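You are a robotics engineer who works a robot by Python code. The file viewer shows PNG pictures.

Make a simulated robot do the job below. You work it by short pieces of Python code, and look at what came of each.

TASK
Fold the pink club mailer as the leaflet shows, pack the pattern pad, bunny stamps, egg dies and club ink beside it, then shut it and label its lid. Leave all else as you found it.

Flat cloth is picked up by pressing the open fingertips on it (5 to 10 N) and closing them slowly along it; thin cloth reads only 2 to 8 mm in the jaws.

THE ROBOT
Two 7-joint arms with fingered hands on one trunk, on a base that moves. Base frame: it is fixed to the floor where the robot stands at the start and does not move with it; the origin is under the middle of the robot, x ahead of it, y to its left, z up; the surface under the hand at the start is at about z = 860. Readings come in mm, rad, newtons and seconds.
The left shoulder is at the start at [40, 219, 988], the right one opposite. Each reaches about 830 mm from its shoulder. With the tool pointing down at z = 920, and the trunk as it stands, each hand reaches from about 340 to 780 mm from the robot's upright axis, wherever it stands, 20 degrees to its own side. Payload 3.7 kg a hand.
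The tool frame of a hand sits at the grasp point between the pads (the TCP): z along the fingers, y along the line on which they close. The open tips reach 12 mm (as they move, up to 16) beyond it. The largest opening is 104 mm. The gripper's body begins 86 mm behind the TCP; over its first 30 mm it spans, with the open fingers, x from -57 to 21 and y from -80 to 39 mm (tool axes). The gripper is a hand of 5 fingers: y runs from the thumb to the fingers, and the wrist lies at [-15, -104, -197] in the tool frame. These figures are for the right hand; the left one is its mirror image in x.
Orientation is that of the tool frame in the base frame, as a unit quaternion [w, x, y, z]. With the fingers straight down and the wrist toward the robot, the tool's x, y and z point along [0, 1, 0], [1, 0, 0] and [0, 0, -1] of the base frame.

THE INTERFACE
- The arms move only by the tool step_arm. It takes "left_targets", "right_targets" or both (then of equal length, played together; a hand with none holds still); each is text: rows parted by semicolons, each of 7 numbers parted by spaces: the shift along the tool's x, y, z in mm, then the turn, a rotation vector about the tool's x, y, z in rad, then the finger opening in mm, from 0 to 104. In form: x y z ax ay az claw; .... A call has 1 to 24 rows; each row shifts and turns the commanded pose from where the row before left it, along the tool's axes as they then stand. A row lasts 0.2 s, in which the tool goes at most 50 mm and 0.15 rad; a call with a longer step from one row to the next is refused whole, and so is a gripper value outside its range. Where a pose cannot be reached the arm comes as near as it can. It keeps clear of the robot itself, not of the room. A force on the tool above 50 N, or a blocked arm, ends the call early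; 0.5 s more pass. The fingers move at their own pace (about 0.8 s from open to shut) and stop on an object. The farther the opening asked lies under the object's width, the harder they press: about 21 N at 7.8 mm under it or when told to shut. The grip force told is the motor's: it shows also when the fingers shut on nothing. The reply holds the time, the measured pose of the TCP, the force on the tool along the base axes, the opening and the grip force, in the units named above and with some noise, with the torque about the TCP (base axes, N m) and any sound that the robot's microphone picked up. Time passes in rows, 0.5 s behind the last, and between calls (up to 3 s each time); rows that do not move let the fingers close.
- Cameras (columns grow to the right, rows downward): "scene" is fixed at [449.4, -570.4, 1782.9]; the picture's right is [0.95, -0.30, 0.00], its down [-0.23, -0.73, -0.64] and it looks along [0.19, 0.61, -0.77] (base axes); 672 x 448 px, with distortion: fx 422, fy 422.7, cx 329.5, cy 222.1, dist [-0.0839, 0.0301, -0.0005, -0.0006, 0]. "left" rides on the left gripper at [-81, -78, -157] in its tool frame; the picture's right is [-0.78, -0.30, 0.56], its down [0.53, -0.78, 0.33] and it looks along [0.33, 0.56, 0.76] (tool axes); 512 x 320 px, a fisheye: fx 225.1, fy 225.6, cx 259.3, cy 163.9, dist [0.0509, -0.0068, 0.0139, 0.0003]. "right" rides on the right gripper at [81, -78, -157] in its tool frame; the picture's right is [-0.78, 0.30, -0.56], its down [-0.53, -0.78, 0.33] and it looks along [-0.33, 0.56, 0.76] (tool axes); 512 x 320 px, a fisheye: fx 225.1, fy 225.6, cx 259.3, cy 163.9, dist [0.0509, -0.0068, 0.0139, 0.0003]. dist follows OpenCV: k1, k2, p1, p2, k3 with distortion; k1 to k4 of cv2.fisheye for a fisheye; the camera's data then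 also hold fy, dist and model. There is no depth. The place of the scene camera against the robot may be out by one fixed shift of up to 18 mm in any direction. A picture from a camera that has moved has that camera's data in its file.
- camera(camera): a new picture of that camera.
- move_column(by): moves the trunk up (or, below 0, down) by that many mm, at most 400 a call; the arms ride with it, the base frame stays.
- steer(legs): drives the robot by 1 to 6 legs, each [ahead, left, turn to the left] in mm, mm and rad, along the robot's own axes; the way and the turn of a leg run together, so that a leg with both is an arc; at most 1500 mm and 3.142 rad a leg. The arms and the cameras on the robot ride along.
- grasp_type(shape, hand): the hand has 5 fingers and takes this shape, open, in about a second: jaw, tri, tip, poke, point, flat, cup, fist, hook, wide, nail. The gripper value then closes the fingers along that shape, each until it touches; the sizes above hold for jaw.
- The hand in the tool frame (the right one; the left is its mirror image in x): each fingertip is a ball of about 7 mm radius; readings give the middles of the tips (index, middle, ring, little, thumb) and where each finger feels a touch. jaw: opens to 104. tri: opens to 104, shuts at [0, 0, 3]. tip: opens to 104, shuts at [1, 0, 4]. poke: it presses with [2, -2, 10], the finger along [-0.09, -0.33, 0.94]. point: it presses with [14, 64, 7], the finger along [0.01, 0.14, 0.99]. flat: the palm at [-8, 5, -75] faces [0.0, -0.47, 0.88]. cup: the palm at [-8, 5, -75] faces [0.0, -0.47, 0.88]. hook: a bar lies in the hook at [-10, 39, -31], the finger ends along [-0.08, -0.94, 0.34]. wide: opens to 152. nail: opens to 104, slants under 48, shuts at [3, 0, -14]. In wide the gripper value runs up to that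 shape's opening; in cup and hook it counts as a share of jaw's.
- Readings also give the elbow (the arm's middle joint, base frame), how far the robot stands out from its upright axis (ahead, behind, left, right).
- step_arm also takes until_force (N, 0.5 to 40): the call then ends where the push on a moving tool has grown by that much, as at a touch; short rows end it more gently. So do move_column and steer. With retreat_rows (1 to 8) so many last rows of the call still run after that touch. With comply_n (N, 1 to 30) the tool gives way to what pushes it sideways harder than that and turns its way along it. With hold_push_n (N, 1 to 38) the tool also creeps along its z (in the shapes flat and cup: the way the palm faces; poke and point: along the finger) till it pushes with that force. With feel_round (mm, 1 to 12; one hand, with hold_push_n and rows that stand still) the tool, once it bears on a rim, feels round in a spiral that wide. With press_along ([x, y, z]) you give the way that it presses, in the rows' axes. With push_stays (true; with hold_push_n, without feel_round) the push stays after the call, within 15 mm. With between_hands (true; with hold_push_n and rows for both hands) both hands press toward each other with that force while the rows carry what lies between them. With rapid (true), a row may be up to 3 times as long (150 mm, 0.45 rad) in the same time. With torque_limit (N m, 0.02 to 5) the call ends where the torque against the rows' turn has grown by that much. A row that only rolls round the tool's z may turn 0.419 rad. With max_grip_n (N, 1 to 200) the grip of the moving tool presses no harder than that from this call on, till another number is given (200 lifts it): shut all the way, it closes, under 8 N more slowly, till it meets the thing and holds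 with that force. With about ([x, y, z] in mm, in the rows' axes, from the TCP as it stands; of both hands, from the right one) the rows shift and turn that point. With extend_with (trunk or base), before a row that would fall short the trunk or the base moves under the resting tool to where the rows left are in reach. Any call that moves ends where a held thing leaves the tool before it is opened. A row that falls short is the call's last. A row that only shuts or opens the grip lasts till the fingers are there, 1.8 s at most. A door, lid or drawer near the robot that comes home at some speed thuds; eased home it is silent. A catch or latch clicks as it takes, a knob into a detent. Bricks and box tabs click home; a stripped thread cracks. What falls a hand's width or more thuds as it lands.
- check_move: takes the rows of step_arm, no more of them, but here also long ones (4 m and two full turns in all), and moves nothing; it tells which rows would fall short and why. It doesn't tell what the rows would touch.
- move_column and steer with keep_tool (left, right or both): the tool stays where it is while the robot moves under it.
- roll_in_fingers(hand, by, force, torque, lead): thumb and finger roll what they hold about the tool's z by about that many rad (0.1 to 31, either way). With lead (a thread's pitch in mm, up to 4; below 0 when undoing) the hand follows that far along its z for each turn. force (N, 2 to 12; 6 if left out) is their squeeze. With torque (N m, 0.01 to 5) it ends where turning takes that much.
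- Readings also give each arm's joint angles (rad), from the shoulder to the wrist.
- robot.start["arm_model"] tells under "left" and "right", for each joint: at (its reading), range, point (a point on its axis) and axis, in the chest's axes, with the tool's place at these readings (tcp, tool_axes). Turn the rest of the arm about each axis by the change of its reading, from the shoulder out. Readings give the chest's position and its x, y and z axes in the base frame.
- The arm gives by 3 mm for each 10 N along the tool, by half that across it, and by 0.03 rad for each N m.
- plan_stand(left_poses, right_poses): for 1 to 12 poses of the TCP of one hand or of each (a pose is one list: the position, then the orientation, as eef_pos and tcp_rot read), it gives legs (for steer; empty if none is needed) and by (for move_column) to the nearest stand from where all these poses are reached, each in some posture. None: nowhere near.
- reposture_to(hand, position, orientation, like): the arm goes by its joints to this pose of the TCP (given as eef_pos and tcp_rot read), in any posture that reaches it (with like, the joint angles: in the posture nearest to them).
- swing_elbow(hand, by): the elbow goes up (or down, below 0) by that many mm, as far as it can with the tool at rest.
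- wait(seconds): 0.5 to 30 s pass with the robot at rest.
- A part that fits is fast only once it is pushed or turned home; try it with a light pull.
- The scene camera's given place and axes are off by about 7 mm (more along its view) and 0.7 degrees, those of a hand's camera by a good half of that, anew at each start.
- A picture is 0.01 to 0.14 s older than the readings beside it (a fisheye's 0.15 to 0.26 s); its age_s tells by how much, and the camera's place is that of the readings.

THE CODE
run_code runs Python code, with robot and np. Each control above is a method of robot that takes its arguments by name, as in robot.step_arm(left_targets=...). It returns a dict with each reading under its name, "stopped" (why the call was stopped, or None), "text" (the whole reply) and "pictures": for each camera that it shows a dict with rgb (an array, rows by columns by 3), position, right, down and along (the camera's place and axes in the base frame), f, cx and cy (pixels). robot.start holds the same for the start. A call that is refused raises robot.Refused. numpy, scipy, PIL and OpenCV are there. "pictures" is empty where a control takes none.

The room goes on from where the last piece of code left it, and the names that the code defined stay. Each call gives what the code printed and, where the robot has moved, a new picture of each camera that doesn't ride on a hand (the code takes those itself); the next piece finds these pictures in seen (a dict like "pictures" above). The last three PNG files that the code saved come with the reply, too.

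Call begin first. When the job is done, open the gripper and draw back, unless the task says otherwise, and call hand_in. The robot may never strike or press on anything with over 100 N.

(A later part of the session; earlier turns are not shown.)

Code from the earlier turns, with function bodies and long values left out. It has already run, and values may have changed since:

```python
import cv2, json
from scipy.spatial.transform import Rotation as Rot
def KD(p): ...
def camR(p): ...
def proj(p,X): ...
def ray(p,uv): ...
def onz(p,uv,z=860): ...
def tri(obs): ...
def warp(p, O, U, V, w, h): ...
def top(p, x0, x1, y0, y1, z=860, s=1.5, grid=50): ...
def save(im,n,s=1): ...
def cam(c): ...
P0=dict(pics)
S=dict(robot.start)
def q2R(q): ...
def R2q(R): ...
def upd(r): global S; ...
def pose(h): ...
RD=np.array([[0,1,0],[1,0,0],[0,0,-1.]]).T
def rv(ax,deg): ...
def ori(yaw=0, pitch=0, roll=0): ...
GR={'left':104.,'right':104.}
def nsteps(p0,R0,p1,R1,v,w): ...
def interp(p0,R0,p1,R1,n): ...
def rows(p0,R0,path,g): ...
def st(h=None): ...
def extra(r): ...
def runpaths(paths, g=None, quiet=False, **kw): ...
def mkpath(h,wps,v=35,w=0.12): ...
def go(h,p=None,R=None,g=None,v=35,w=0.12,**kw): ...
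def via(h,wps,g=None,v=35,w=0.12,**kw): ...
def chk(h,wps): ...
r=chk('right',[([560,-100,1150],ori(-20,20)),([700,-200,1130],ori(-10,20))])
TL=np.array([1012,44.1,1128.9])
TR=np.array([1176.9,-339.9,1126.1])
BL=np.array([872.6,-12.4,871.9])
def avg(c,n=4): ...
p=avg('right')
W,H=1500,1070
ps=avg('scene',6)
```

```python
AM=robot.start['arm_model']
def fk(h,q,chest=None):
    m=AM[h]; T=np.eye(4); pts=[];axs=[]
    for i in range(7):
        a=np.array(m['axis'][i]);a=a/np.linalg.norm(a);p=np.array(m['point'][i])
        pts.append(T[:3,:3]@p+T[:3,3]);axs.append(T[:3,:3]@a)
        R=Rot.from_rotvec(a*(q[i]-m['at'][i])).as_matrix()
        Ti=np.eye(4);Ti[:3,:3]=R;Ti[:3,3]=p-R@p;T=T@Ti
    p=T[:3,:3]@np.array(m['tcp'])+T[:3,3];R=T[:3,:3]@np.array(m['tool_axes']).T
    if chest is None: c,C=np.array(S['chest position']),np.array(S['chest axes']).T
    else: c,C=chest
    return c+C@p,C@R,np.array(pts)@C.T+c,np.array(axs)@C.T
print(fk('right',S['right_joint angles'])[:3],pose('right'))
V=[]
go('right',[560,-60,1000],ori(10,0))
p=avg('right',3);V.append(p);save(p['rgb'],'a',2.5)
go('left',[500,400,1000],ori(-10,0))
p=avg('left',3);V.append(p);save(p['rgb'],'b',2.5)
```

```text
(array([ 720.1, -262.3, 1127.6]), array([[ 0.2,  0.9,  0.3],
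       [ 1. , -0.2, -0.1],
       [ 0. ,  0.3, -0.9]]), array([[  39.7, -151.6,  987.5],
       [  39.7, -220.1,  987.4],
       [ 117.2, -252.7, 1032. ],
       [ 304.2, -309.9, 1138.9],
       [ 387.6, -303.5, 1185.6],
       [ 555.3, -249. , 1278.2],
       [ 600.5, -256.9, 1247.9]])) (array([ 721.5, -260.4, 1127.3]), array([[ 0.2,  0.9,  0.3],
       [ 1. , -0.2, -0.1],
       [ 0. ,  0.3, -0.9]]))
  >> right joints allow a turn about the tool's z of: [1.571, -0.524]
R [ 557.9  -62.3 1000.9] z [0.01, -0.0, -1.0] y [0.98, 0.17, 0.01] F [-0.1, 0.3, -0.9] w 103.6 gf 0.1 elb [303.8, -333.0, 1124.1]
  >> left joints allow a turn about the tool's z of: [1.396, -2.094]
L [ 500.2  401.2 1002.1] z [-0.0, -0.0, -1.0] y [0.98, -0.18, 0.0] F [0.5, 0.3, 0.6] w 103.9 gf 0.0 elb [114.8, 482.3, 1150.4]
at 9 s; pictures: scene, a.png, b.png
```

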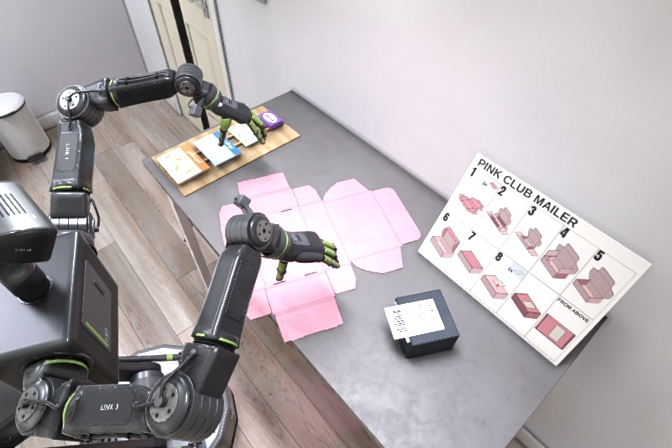

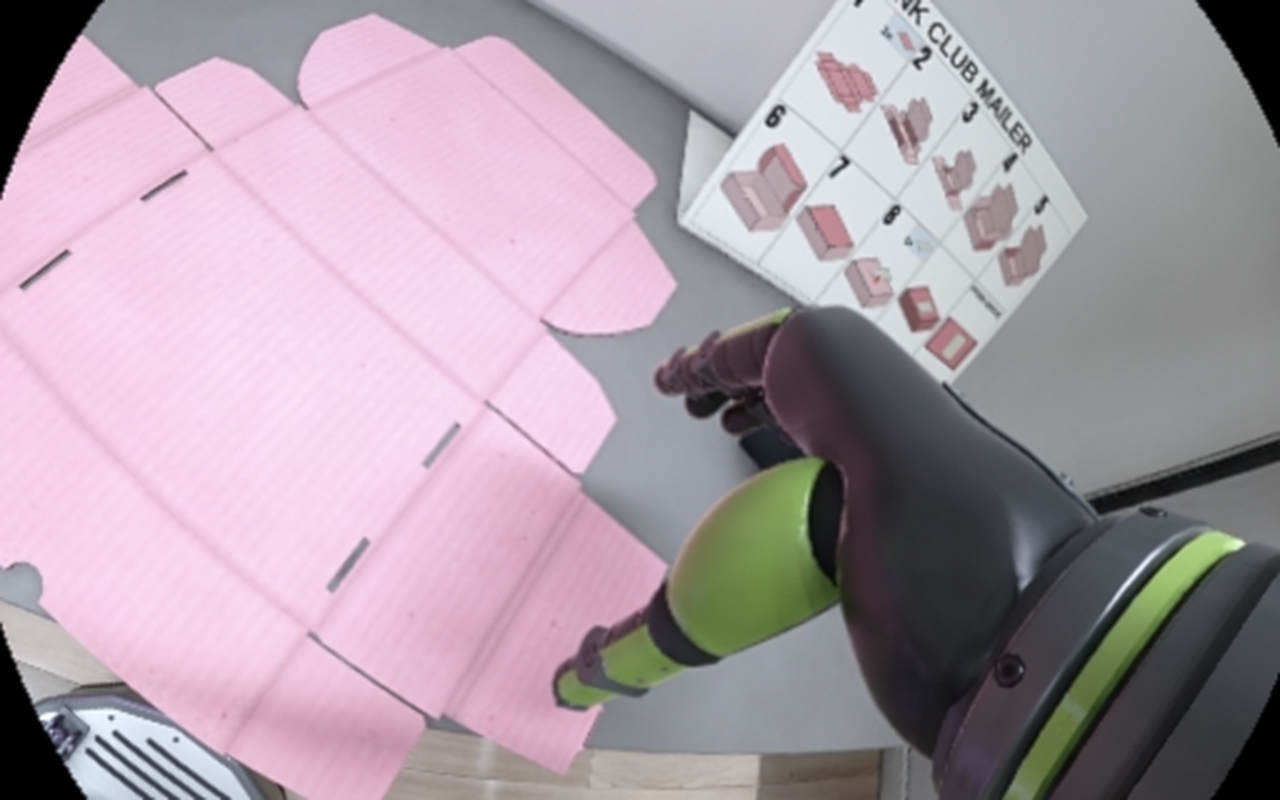

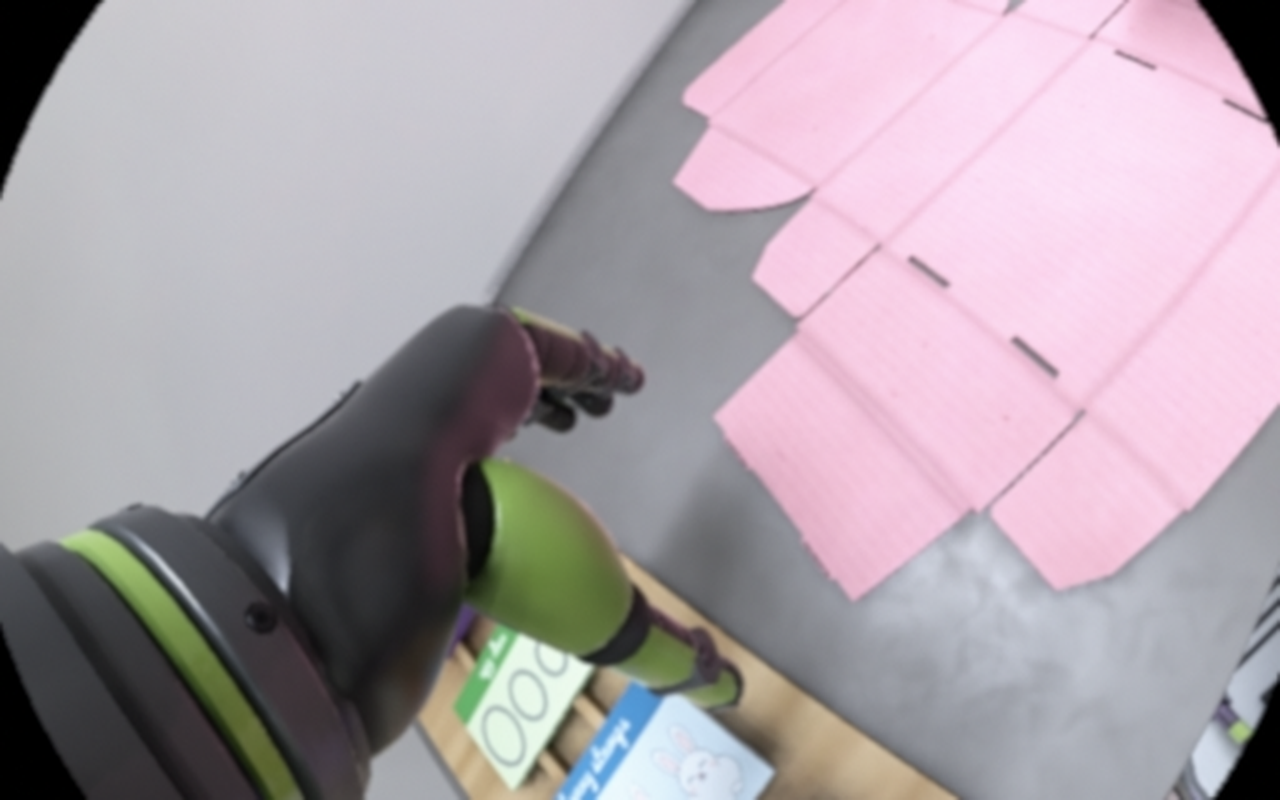

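```python
save(top(V[0],370,930,-180,400,z=861,s=2.2),'a')
save(top(V[1],370,930,-100,480,z=861,s=2.2),'b')
```

```text
at 9 s; pictures: a.png, b.png
```

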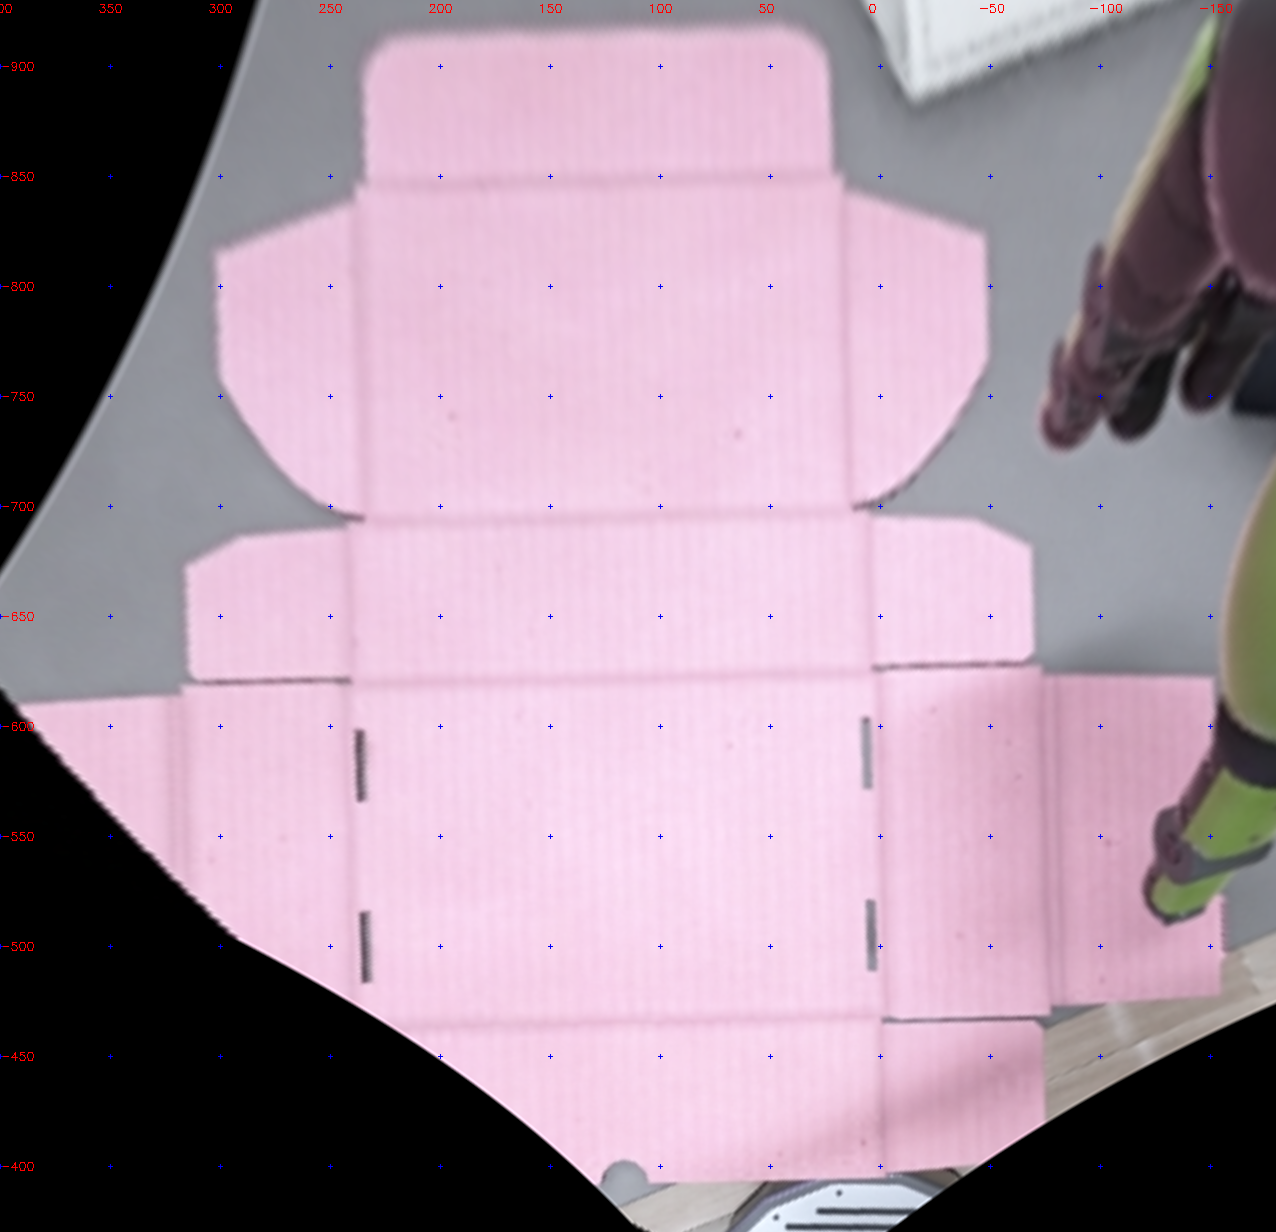

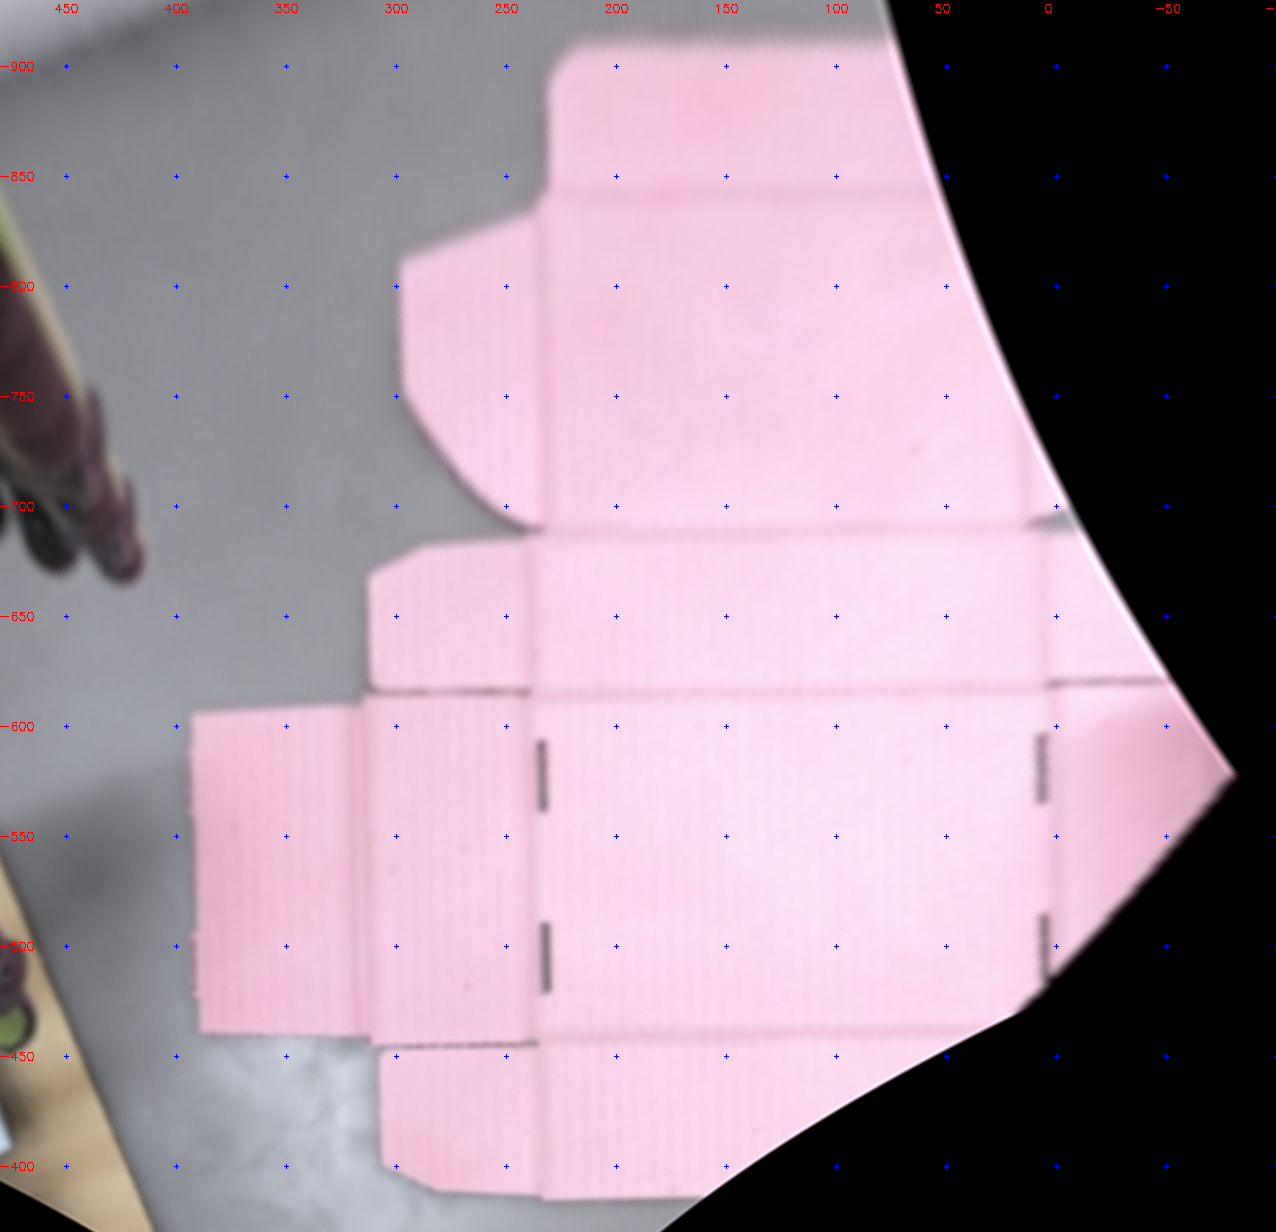

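```python
def snap(c,n=2):
    rs=[robot.camera(camera=c) for _ in range(n)]
    ps=[r['pictures'][c] for r in rs]
    p=dict(ps[-1]); p['rgb']=np.mean([q['rgb'] for q in ps],0).astype(np.uint8); p['name']=c
    for k in ('position','right','down','along'): p[k]=np.mean([q[k] for q in ps],0)
    return p
V[0]['name']='right';V[1]['name']='left'
P0['right']['name']='right';P0['left']['name']='left'
V+= [P0['right'],P0['left']]
go('left',[420,480,1080],ori(0,0),quiet=True)
for pos,o in [([520,20,980],(20,0,0)),([480,0,1020],(-10,0,0)),([540,60,1000],(45,0,0)),([560,40,1020],(20,-15,0)),([520,20,1000],(10,20,0)),([520,100,1000],(20,0,25)),([470,-60,980],(30,0,-15))]:
    go('right',pos,ori(*o),quiet=True); robot.wait(seconds=0.5); V.append(snap('right'))
go('right',[480,-250,1080],ori(0,0))
for pos,o in [([520,220,980],(-20,0,0)),([480,240,1020],(10,0,0)),([540,180,1000],(-45,0,0)),([560,200,1020],(-20,-15,0)),([520,220,1000],(-10,20,0)),([520,140,1000],(-20,0,-25)),([470,300,980],(-30,0,15))]:
    go('left',pos,ori(*o),quiet=True); robot.wait(seconds=0.5); V.append(snap('left'))
st()
save(np.vstack([np.hstack([V[4+i*4+j]['rgb'] if 4+i*4+j<len(V) else V[0]['rgb'] for j in range(4)]) for i in range(4)]),'a',0.8)
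```

```text
>> left joints allow a turn about the tool's z of: [1.222, -1.92]
  >> right joints allow a turn about the tool's z of: [1.571, -0.524]
  >> right joints allow a turn about the tool's z of: [1.222, -1.222]
  >> right joints allow a turn about the tool's z of: [1.745, 0.0]
  >> right joints allow a turn about the tool's z of: [0.698, -0.175]
  >> right joints allow a turn about the tool's z of: [2.094, -0.873]
  >> right joints allow a turn about the tool's z of: [1.396, -0.524]
  >> right joints allow a turn about the tool's z of: [2.269, -0.349]
  >> right joints allow a turn about the tool's z of: [1.745, -0.524]
R [ 481.7 -250.5 1079.7] z [-0.0, -0.0, -1.0] y [1.0, -0.01, -0.0] F [0.1, -0.4, -0.6] w 103.6 gf 0.1 elb [205.3, -449.3, 1131.2]
  >> left joints allow a turn about the tool's z of: [1.571, -1.222]
  >> left joints allow a turn about the tool's z of: [2.269, -0.873]
  >> left joints allow a turn about the tool's z of: [0.698, -1.222]
  >> left hand out of reach, approached as far as the arm can: row 5 (row 5: joint 2 at its end (1 is at the shoulder); short by 3.0 mm and 0.052 rad) | left joints allow a turn about the tool's z of: [0.175, 0.0]
  >> left joints allow a turn about the tool's z of: [2.269, -1.571]
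  >> left joints allow a turn about the tool's z of: [1.047, -1.047]
  >> left joints allow a turn about the tool's z of: [1.92, -1.92]
L [470.7 300.6 981.1] z [0.13, 0.22, -0.97] y [0.87, -0.49, 0.01] F [0.6, -0.3, -1.3] w 103.9 gf 0.0 elb [139.9, 502.2, 1098.6]
R [ 481.4 -249.6 1078.9] z [-0.0, -0.0, -1.0] y [1.0, -0.0, -0.0] F [0.6, 0.1, -1.6] w 103.6 gf 0.0 elb [206.0, -446.4, 1131.3]
at 43 s; pictures: scene, a.png
```

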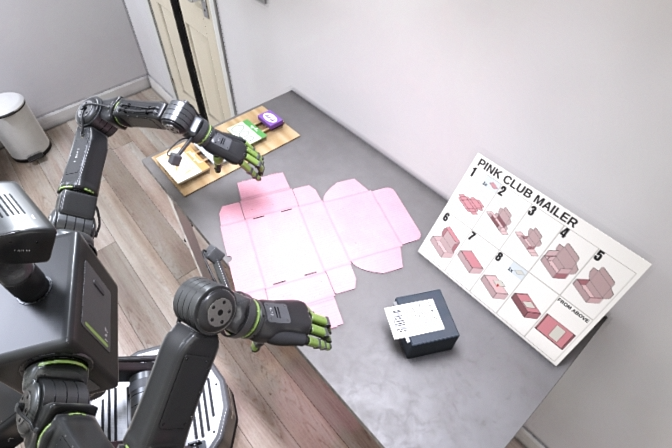

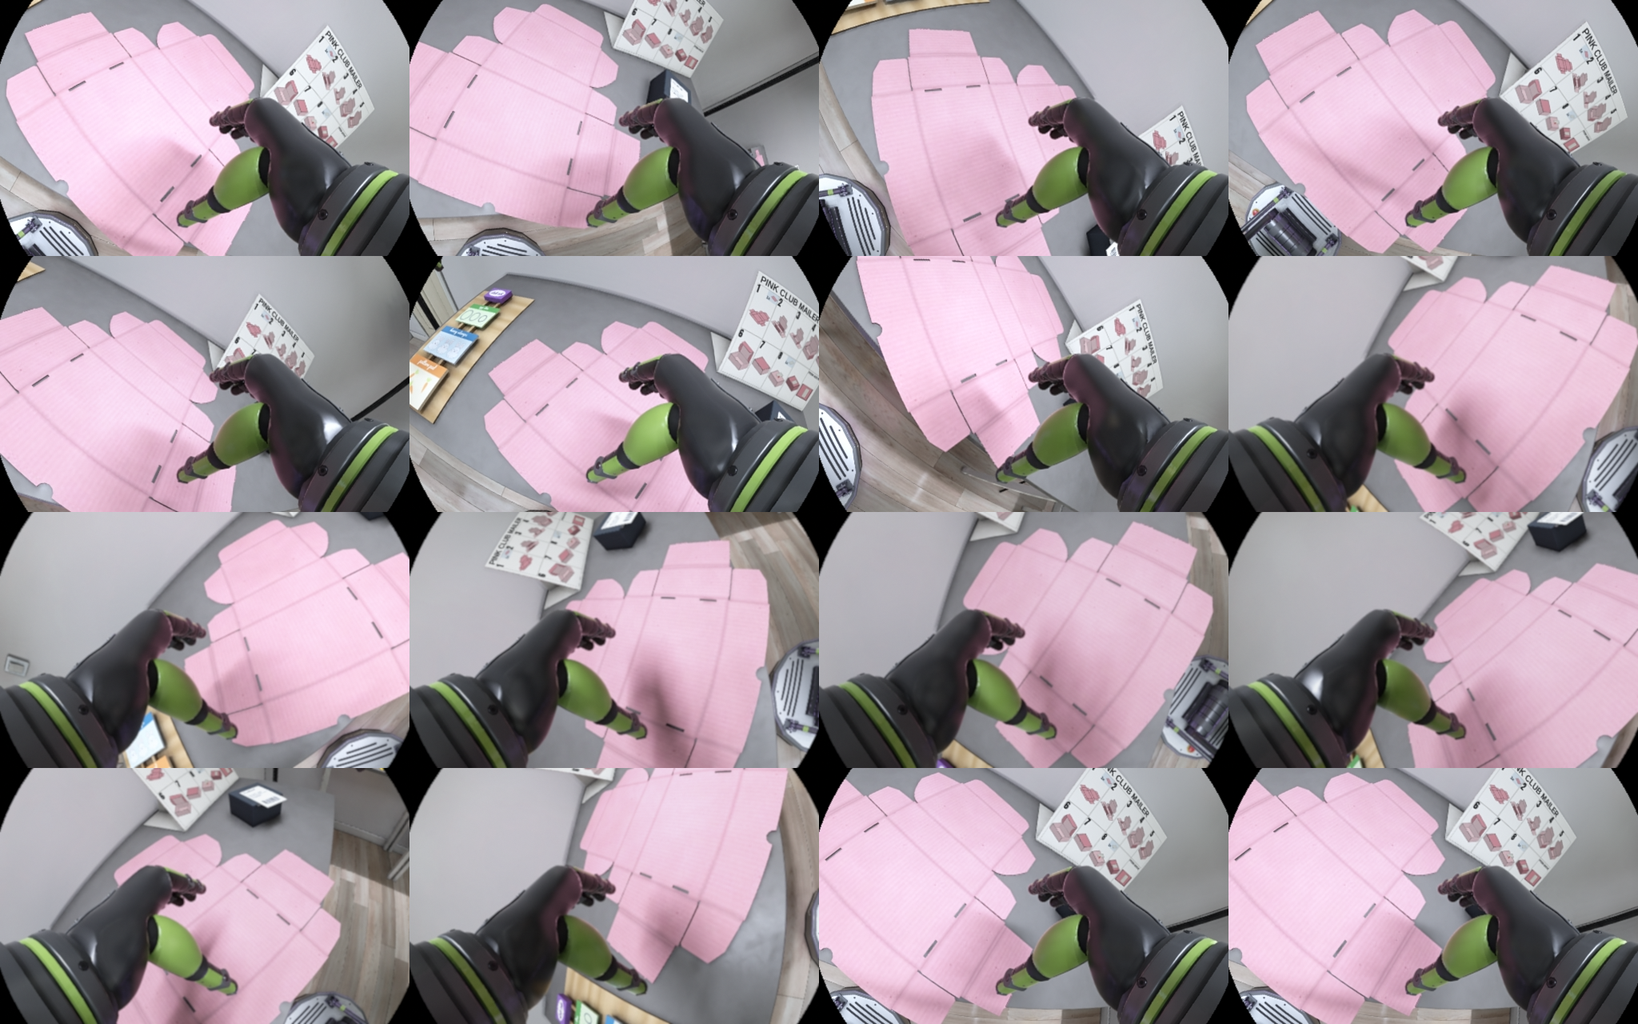

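```python
from scipy.optimize import least_squares
from scipy import ndimage as ndi
SL=np.array([[580,235,861],[498,233,861],[586,6,861],[504,4,861.]])
def slot_obs(p,X,rad=(30,16)):
    s=2
    im=warp(p,[X[0]+rad[0],X[1]+rad[1],X[2]],[0,-1/s,0],[-1/s,0,0],rad[1]*2*s,rad[0]*2*s).astype(float)
    r=im[...,0]; med=np.median(r)
    d=(med-r)/med
    m=d>max(0.08,0.5*d.max())
    lab,n=ndi.label(m)
    if n==0 or med<120: return None
    sz=ndi.sum(m,lab,range(1,n+1));k=np.argmax(sz)+1
    ii,jj=np.nonzero(lab==k)
    L=(ii.max()-ii.min())/s;Wd=(jj.max()-jj.min())/s
    if not(26<L<36 and Wd<9) or ii.min()==0 or jj.min()==0 or ii.max()==r.shape[0]-1 or jj.max()==r.shape[1]-1: return None
    w=d[ii,jj]
    c=np.array([X[0]+rad[0]-(ii.mean())/s,X[1]+rad[1]-(jj*w).sum()/w.sum()/s,X[2]])
    return proj(p,c)[0]
obs=[]
for i,p in enumerate(V):
    for k in range(4):
        o=slot_obs(p,SL[k])
        if o is not None: obs.append((i,k,o))
print(len(obs))
def corr(p,x):
    q=dict(p);R=camR(p);q['position']=p['position']+R@x[:3];R=R@Rot.from_rotvec(x[3:]).as_matrix()
    q['right'],q['down'],q['along']=R.T;return q
def res(x):
    X=np.c_[x[12:20].reshape(4,2),np.full(4,x[20])]
    out=[]
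    for i,k,o in obs:
        c=x[:6] if V[i]['name']=='left' else x[6:12]
        out+=list(proj(corr(V[i],c),X[k])[0]-o)
    return np.r_[np.array(out)/0.4,x[:3]/3,x[3:6]/0.006,x[6:9]/3,x[9:12]/0.006]
x0=np.r_[np.zeros(12),SL[:,:2].ravel(),861]
print(np.std(res(x0)[:-12])*0.4)
sol=least_squares(res,x0,loss='soft_l1');x=sol.x
print(np.std(res(x)[:-12])*0.4);print(x[:3],np.degrees(x[3:6]).round(2).tolist(),x[6:9],np.degrees(x[9:12]).round(2).tolist());print(x[12:])
print(np.sqrt(np.diag(np.linalg.inv(sol.jac.T@sol.jac))).round(3).tolist())
CAL={'left':x[:6],'right':x[6:12]}
```

```text
62
1.007967250030468
0.6350597237632161
[-3.  -3.4  0.7] [-0.48, 0.4, -0.52] [ 1.7 -2.   0.8] [-0.36, 0.01, -0.59]
[579.9 233.  498.2 230.5 586.9   3.9 504.9   1.3 861.8]
[1.229, 0.936, 0.784, 0.002, 0.004, 0.002, 1.07, 1.28, 0.642, 0.003, 0.003, 0.002, 0.564, 0.578, 0.518, 0.539, 0.554, 0.566, 0.497, 0.531, 0.622]
at 43 s; pictures: none, as the robot has not moved
```

```python
CAL['scene']=np.zeros(6)
snap0=snap
def snap(c,n=2):
    p=snap0(c,n); q=corr(p,CAL[c]); q['raw']={k:p[k] for k in ('position','right','down','along')}; return q
VC=[corr(p,CAL[p['name']]) for p in V]
SLW=np.c_[x[12:20].reshape(4,2),np.full(4,x[20])]
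C0=SLW.mean(0); 
d=((SLW[0]+SLW[1])-(SLW[2]+SLW[3])); yaw0=np.degrees(np.arctan2(-d[0],d[1])); print(C0,yaw0,np.linalg.norm(d)/2)
def boxtop(p,C,yaw,u0,u1,v0,v1,s=2.,z=None):
    R=rv('z',yaw); O=C+R@np.array([u1,v1,0]); 
    if z is not None: O[2]=z
    return warp(p,O,-R[:,1]/s,-R[:,0]/s,int((v1-v0)*s),int((u1-u0)*s))
ims=np.array([boxtop(p,C0,yaw0,-170,390,-290,290,2.2) for p in VC if p['name']=='right']).astype(float)
bad=(ims.mean(-1)<90)|(ims[...,1]>ims[...,2]+20)
ims[bad]=np.nan
med=np.nan_to_num(np.nanmedian(ims,0)).astype(np.uint8).copy()
for u in range(-150,391,50):
    for v in range(-250,291,50): cv2.drawMarker(med,(int((290-v)*2.2),int((390-u)*2.2)),(0,0,255),cv2.MARKER_CROSS,7,1)
save(med,'a')
```

```text
[542.5 117.2 861.8] 1.7258582979769739 229.2998013037178
code10:17: RuntimeWarning: All-NaN slice encountered
  med=np.nan_to_num(np.nanmedian(ims,0)).astype(np.uint8).copy()
at 43 s; pictures: a.png
```

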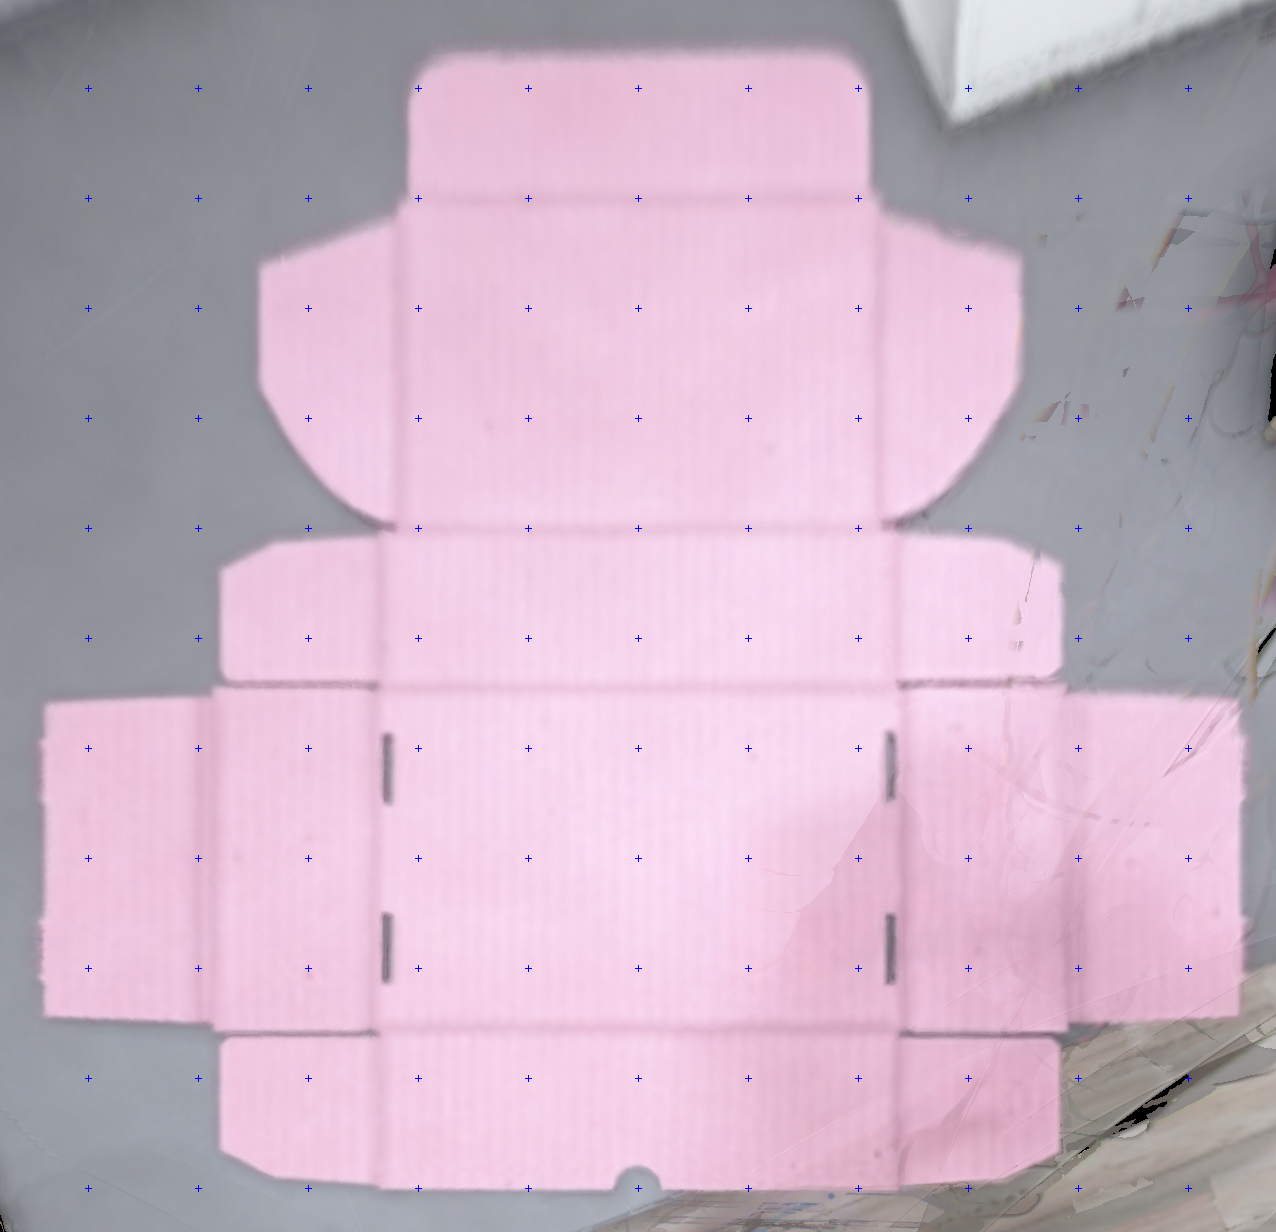

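```python
_extra_known=('t:','left_','right_','trunk travel','robot x','stands out','chest ','left joints allow','right joints allow')
def extra(r):
    t=[l for l in r['text'].split('\n') if not l.startswith(_extra_known)]
    if t: print('  >>',' | '.join(t))
def shape(h,s):
    r=upd(robot.grasp_type(shape=s,hand=h)); extra(r); GR[h]=104. if s!='wide' else 152.; return r
def grip(h,g,n=1,**kw):
    r=upd(robot.step_arm(**{h+'_targets':'; '.join(['0 0 0 0 0 0 %.1f'%g]*n)},**kw)); GR[h]=g; extra(r); return r
go('left',[470,330,1080],ori(-75,35))
go('right',[600,20,1030],ori(0,0))
p=snap('left');print(p['position'],p['along'].round(2).tolist())
save(p['rgb'],'a',2)
```

```text
L [ 467.3  330.3 1077.5] z [0.15, -0.56, -0.82] y [0.21, -0.79, 0.58] F [-0.1, 1.0, -0.2] w 103.9 gf 0.0 elb [159.6, 503.3, 1064.3]
R [ 598.8   22.3 1028.3] z [0.0, 0.01, -1.0] y [1.0, 0.01, 0.0] F [0.0, -0.5, 0.0] w 103.6 gf 0.1 elb [316.2, -218.2, 1143.9]
[ 348.9  455.7 1164.5] [0.55, -0.77, -0.31]
at 49 s; pictures: scene, a.png
```

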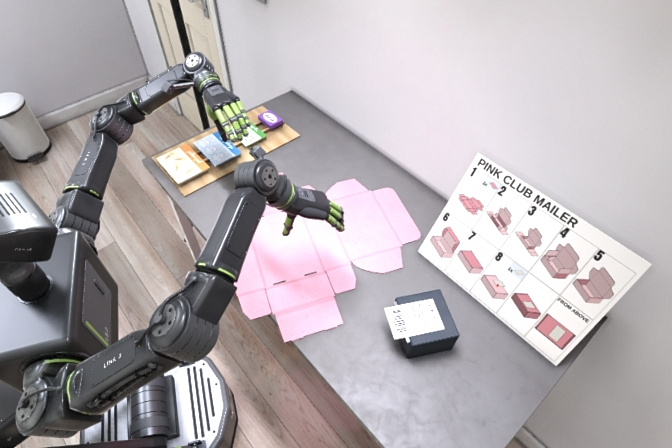

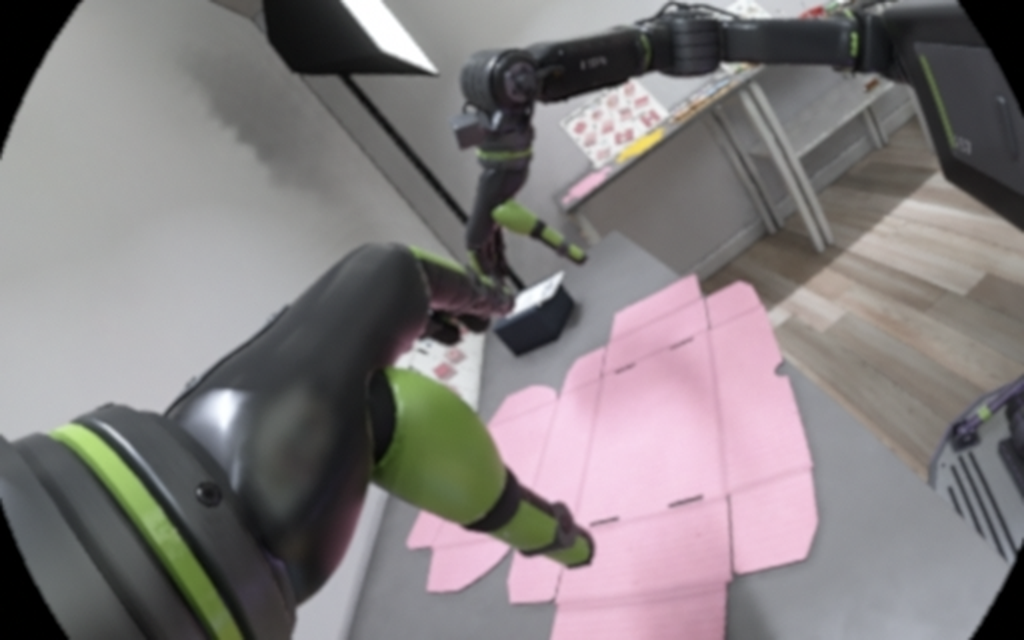

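```python
go('left',[430,400,1080],ori(-20,10),quiet=True)
Rv=ori(0,0,-48)
chk('right',[([580,-330,1330],Rv)])
go('right',[580,-330,1330],Rv)
def side(h,p,x=0,s=2.2):
    P,R=pose(h); O=P+R@np.array([x,-150,-200]); 
    im=warp(p,O,R[:,1]/s,R[:,2]/s,int(280*s/1),int(230*s)).copy()
    for y in range(-150,131,25):
        for z in range(-200,31,25): cv2.drawMarker(im,(int((y+150)*s),int((z+200)*s)),(255,0,0) if y==0 and z==0 else (0,0,255),cv2.MARKER_CROSS,9 if y==0 and z==0 else 4,1)
    for t in S[h+'_fingertips']:
        cv2.circle(im,(int((t[1]+150)*s),int((t[2]+200)*s)),int(7*s),(255,255,0),1)
    return im
ims=[]
for sh,g in [('jaw',104),('jaw',10),('poke',None),('point',None),('nail',40),('nail',15)]:
    if S['right_shape']!=sh: shape('right',sh)
    if g is not None: grip('right',g,2)
    print(sh,g,S['right_gripper_width'],S['right_fingertips'])
    im=side('right',snap('scene',3),s=1.8); cv2.putText(im,'%s %s'%(sh,g),(5,20),0,0.7,(255,0,0),2); ims.append(im)
save(np.vstack([np.hstack(ims[:3]),np.hstack(ims[3:])]),'a')
```

```text
right hand would fall short: row 1 (row 1: joint 7 at its end (1 is at the shoulder); short by 204.0 mm and 0.367 rad; the last pose is in reach with the trunk moved by 150.0 mm; with extend_with the robot looks for a place from which the rows are in reach)
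right fingertips at the last pose, as now bent (base frame): [[635.0, -329.0, 1326.0], [636.0, -341.0, 1338.0], [636.0, -350.0, 1353.0], [634.0, -346.0, 1377.0], [518.0, -332.0, 1331.0]]
  >> right hand out of reach, approached as far as the arm can: row 8 (row 8: joint 7 at its end (1 is at the shoulder); short by 3.0 mm and 0.0 rad)
R [ 585.1 -178.4 1199.2] z [0.0, -0.46, -0.89] y [1.0, 0.0, 0.0] F [1.1, -0.1, -0.1] w 103.6 gf 0.1 elb [265.7, -209.5, 1212.6]
jaw 104 103.6 [[5.6, 58.1, 2.7], [-11.1, 58.9, 4.3], [-28.4, 58.7, -0.3], [-42.6, 57.2, -18.6], [-0.5, -58.6, 2.5]]
jaw 10 8.0 [[5.4, 11.9, 4.1], [-10.9, 12.1, 4.0], [-27.1, 12.8, 0.7], [-42.2, 14.5, -12.0], [-0.3, -13.6, 3.3]]
poke None 0.0 [[2.4, 2.9, 3.6], [-9.6, -3.6, -41.9], [-25.3, -6.1, -48.5], [-38.6, -8.4, -54.7], [12.3, 0.8, -35.4]]
point None 0.0 [[14.0, 66.6, -2.7], [-9.6, -7.5, -56.3], [-24.9, -11.4, -56.7], [-37.2, -11.6, -60.5], [17.5, 32.8, -26.3]]
nail 40 40.6 [[2.2, 25.7, -14.0], [-9.5, -4.0, -47.9], [-25.1, -7.3, -55.7], [-36.6, -8.0, -61.7], [0.9, -26.9, -15.1]]
nail 15 15.3 [[3.5, 14.8, -14.3], [-8.6, -4.1, -47.3], [-25.1, -7.3, -55.7], [-36.6, -8.0, -61.7], [2.2, -15.0, -14.9]]
at 64 s; pictures: scene, a.png
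```

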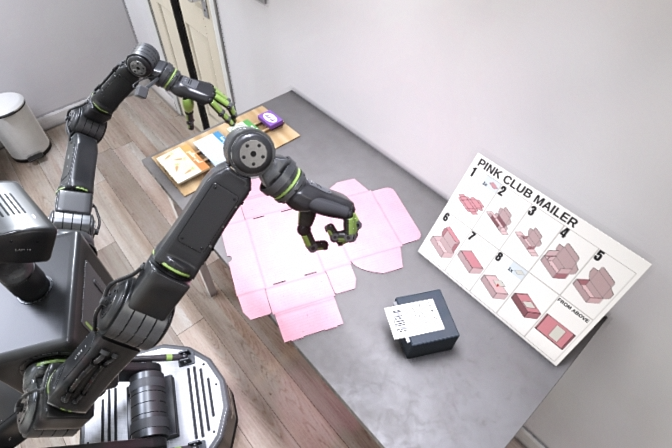

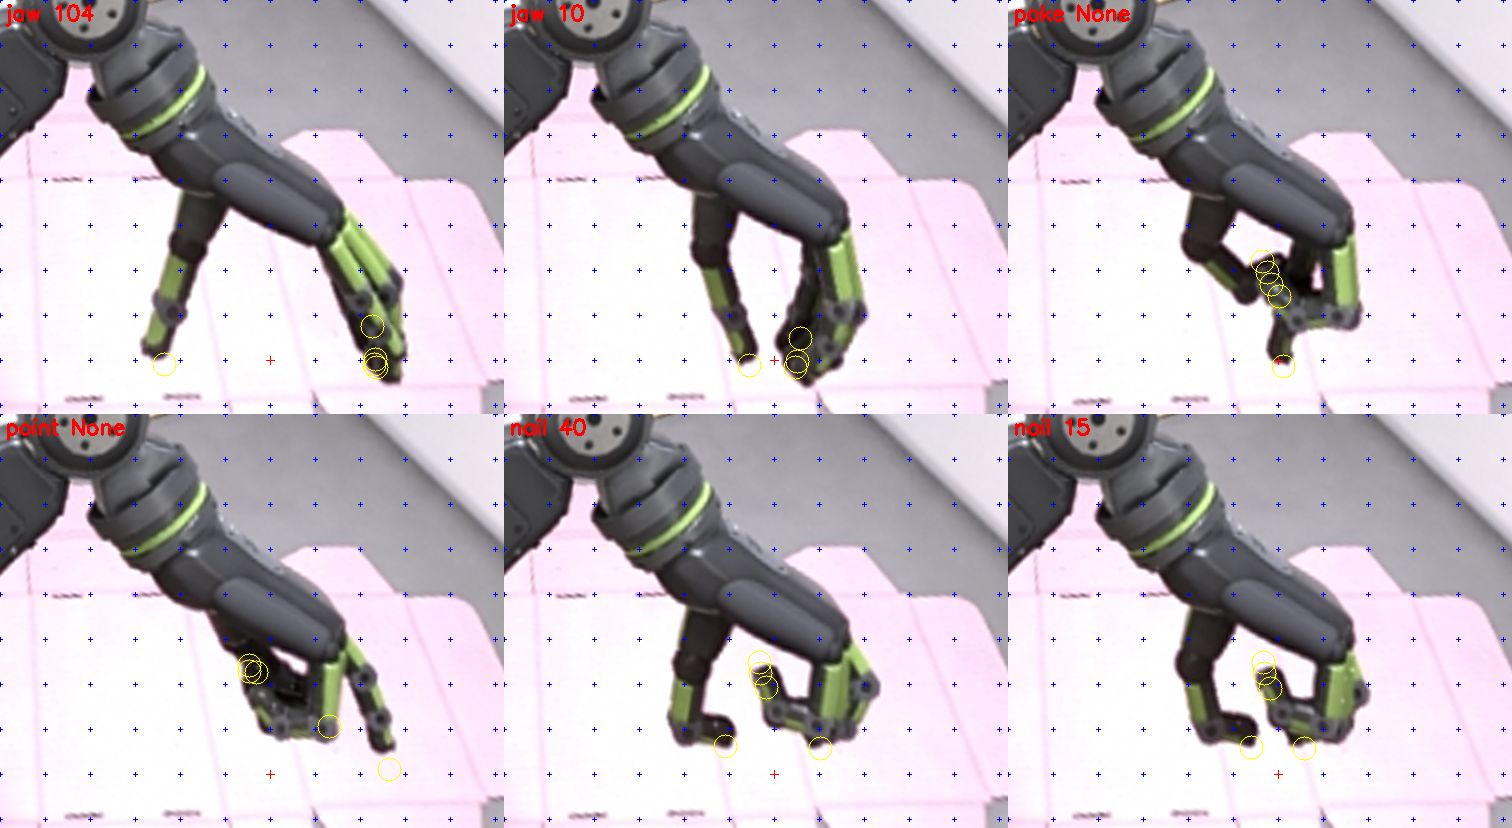

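```python
TIPS={}
ims=[]
for sh,g in [('flat',None),('hook',104),('tip',60),('tip',0),('tri',0),('wide',152)]:
    if S['right_shape']!=sh: shape('right',sh)
    if g is not None: grip('right',g,2)
    print(sh,g,S['right_gripper_width'],S['right_fingertips']); TIPS[sh,g]=S['right_fingertips']
    im=side('right',snap('scene',3),s=1.8); cv2.putText(im,'%s %s'%(sh,g),(5,20),0,0.7,(255,0,0),2); ims.append(im)
save(np.vstack([np.hstack(ims[:3]),np.hstack(ims[3:])]),'a')
shape('right','jaw')
go('right',[480,-200,1050],ori(15,10),quiet=True)
r=upd(robot.move_column(by=130,keep_tool='both'));extra(r);st()
print(S['chest position'],S['left_joint angles'],S['right_joint angles'])
```

```text
flat None 95.9 [[11.0, 94.2, -23.3], [-11.2, 99.8, -13.4], [-32.6, 92.5, -19.3], [-54.7, 65.5, -27.2], [46.5, 53.4, -45.9]]
hook 104 40.2 [[8.2, 33.4, -17.2], [-9.8, 37.8, -9.8], [-27.5, 31.2, -15.1], [-47.2, 19.8, -30.3], [48.9, 49.0, -40.6]]
tip 60 60.7 [[0.0, 37.4, 4.7], [-8.6, -3.6, -47.3], [-24.7, -6.8, -55.3], [-36.4, -8.0, -61.6], [0.0, -37.8, 3.0]]
tip 0 0.0 [[2.0, 4.0, 3.5], [-8.6, -3.6, -47.3], [-24.7, -6.8, -55.3], [-36.4, -8.0, -61.6], [0.2, -7.4, 3.2]]
tri 0 0.0 [[9.6, 2.6, 4.5], [-8.9, 0.8, 3.4], [-24.7, -7.3, -58.5], [-35.8, -8.0, -63.1], [0.1, -3.3, 2.5]]
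wide 152 151.7 [[6.1, 81.9, -14.1], [-11.1, 82.9, -13.0], [-27.6, 83.6, -17.4], [-46.5, 78.3, -38.5], [0.4, -82.0, -15.0]]
L [ 429.3  398.  1080.1] z [0.16, -0.05, -0.99] y [0.92, -0.34, 0.17] F [0.4, -0.1, 0.0] w 103.9 gf 0.0 elb [54.8, 533.6, 1123.8]
R [ 481.5 -202.  1049.2] z [0.18, 0.05, -0.98] y [0.95, 0.25, 0.18] F [0.3, -0.4, -1.1] w 98.0 gf 0.1 elb [181.5, -492.5, 1206.2]
[-0.8, 1.9, 1116.1] [-0.578, 1.562, 1.075, 1.922, 1.714, -1.22, 0.028] [2.183, 1.08, -1.899, 2.129, -1.843, 1.035, -2.224]
at 84 s; pictures: scene, a.png
```

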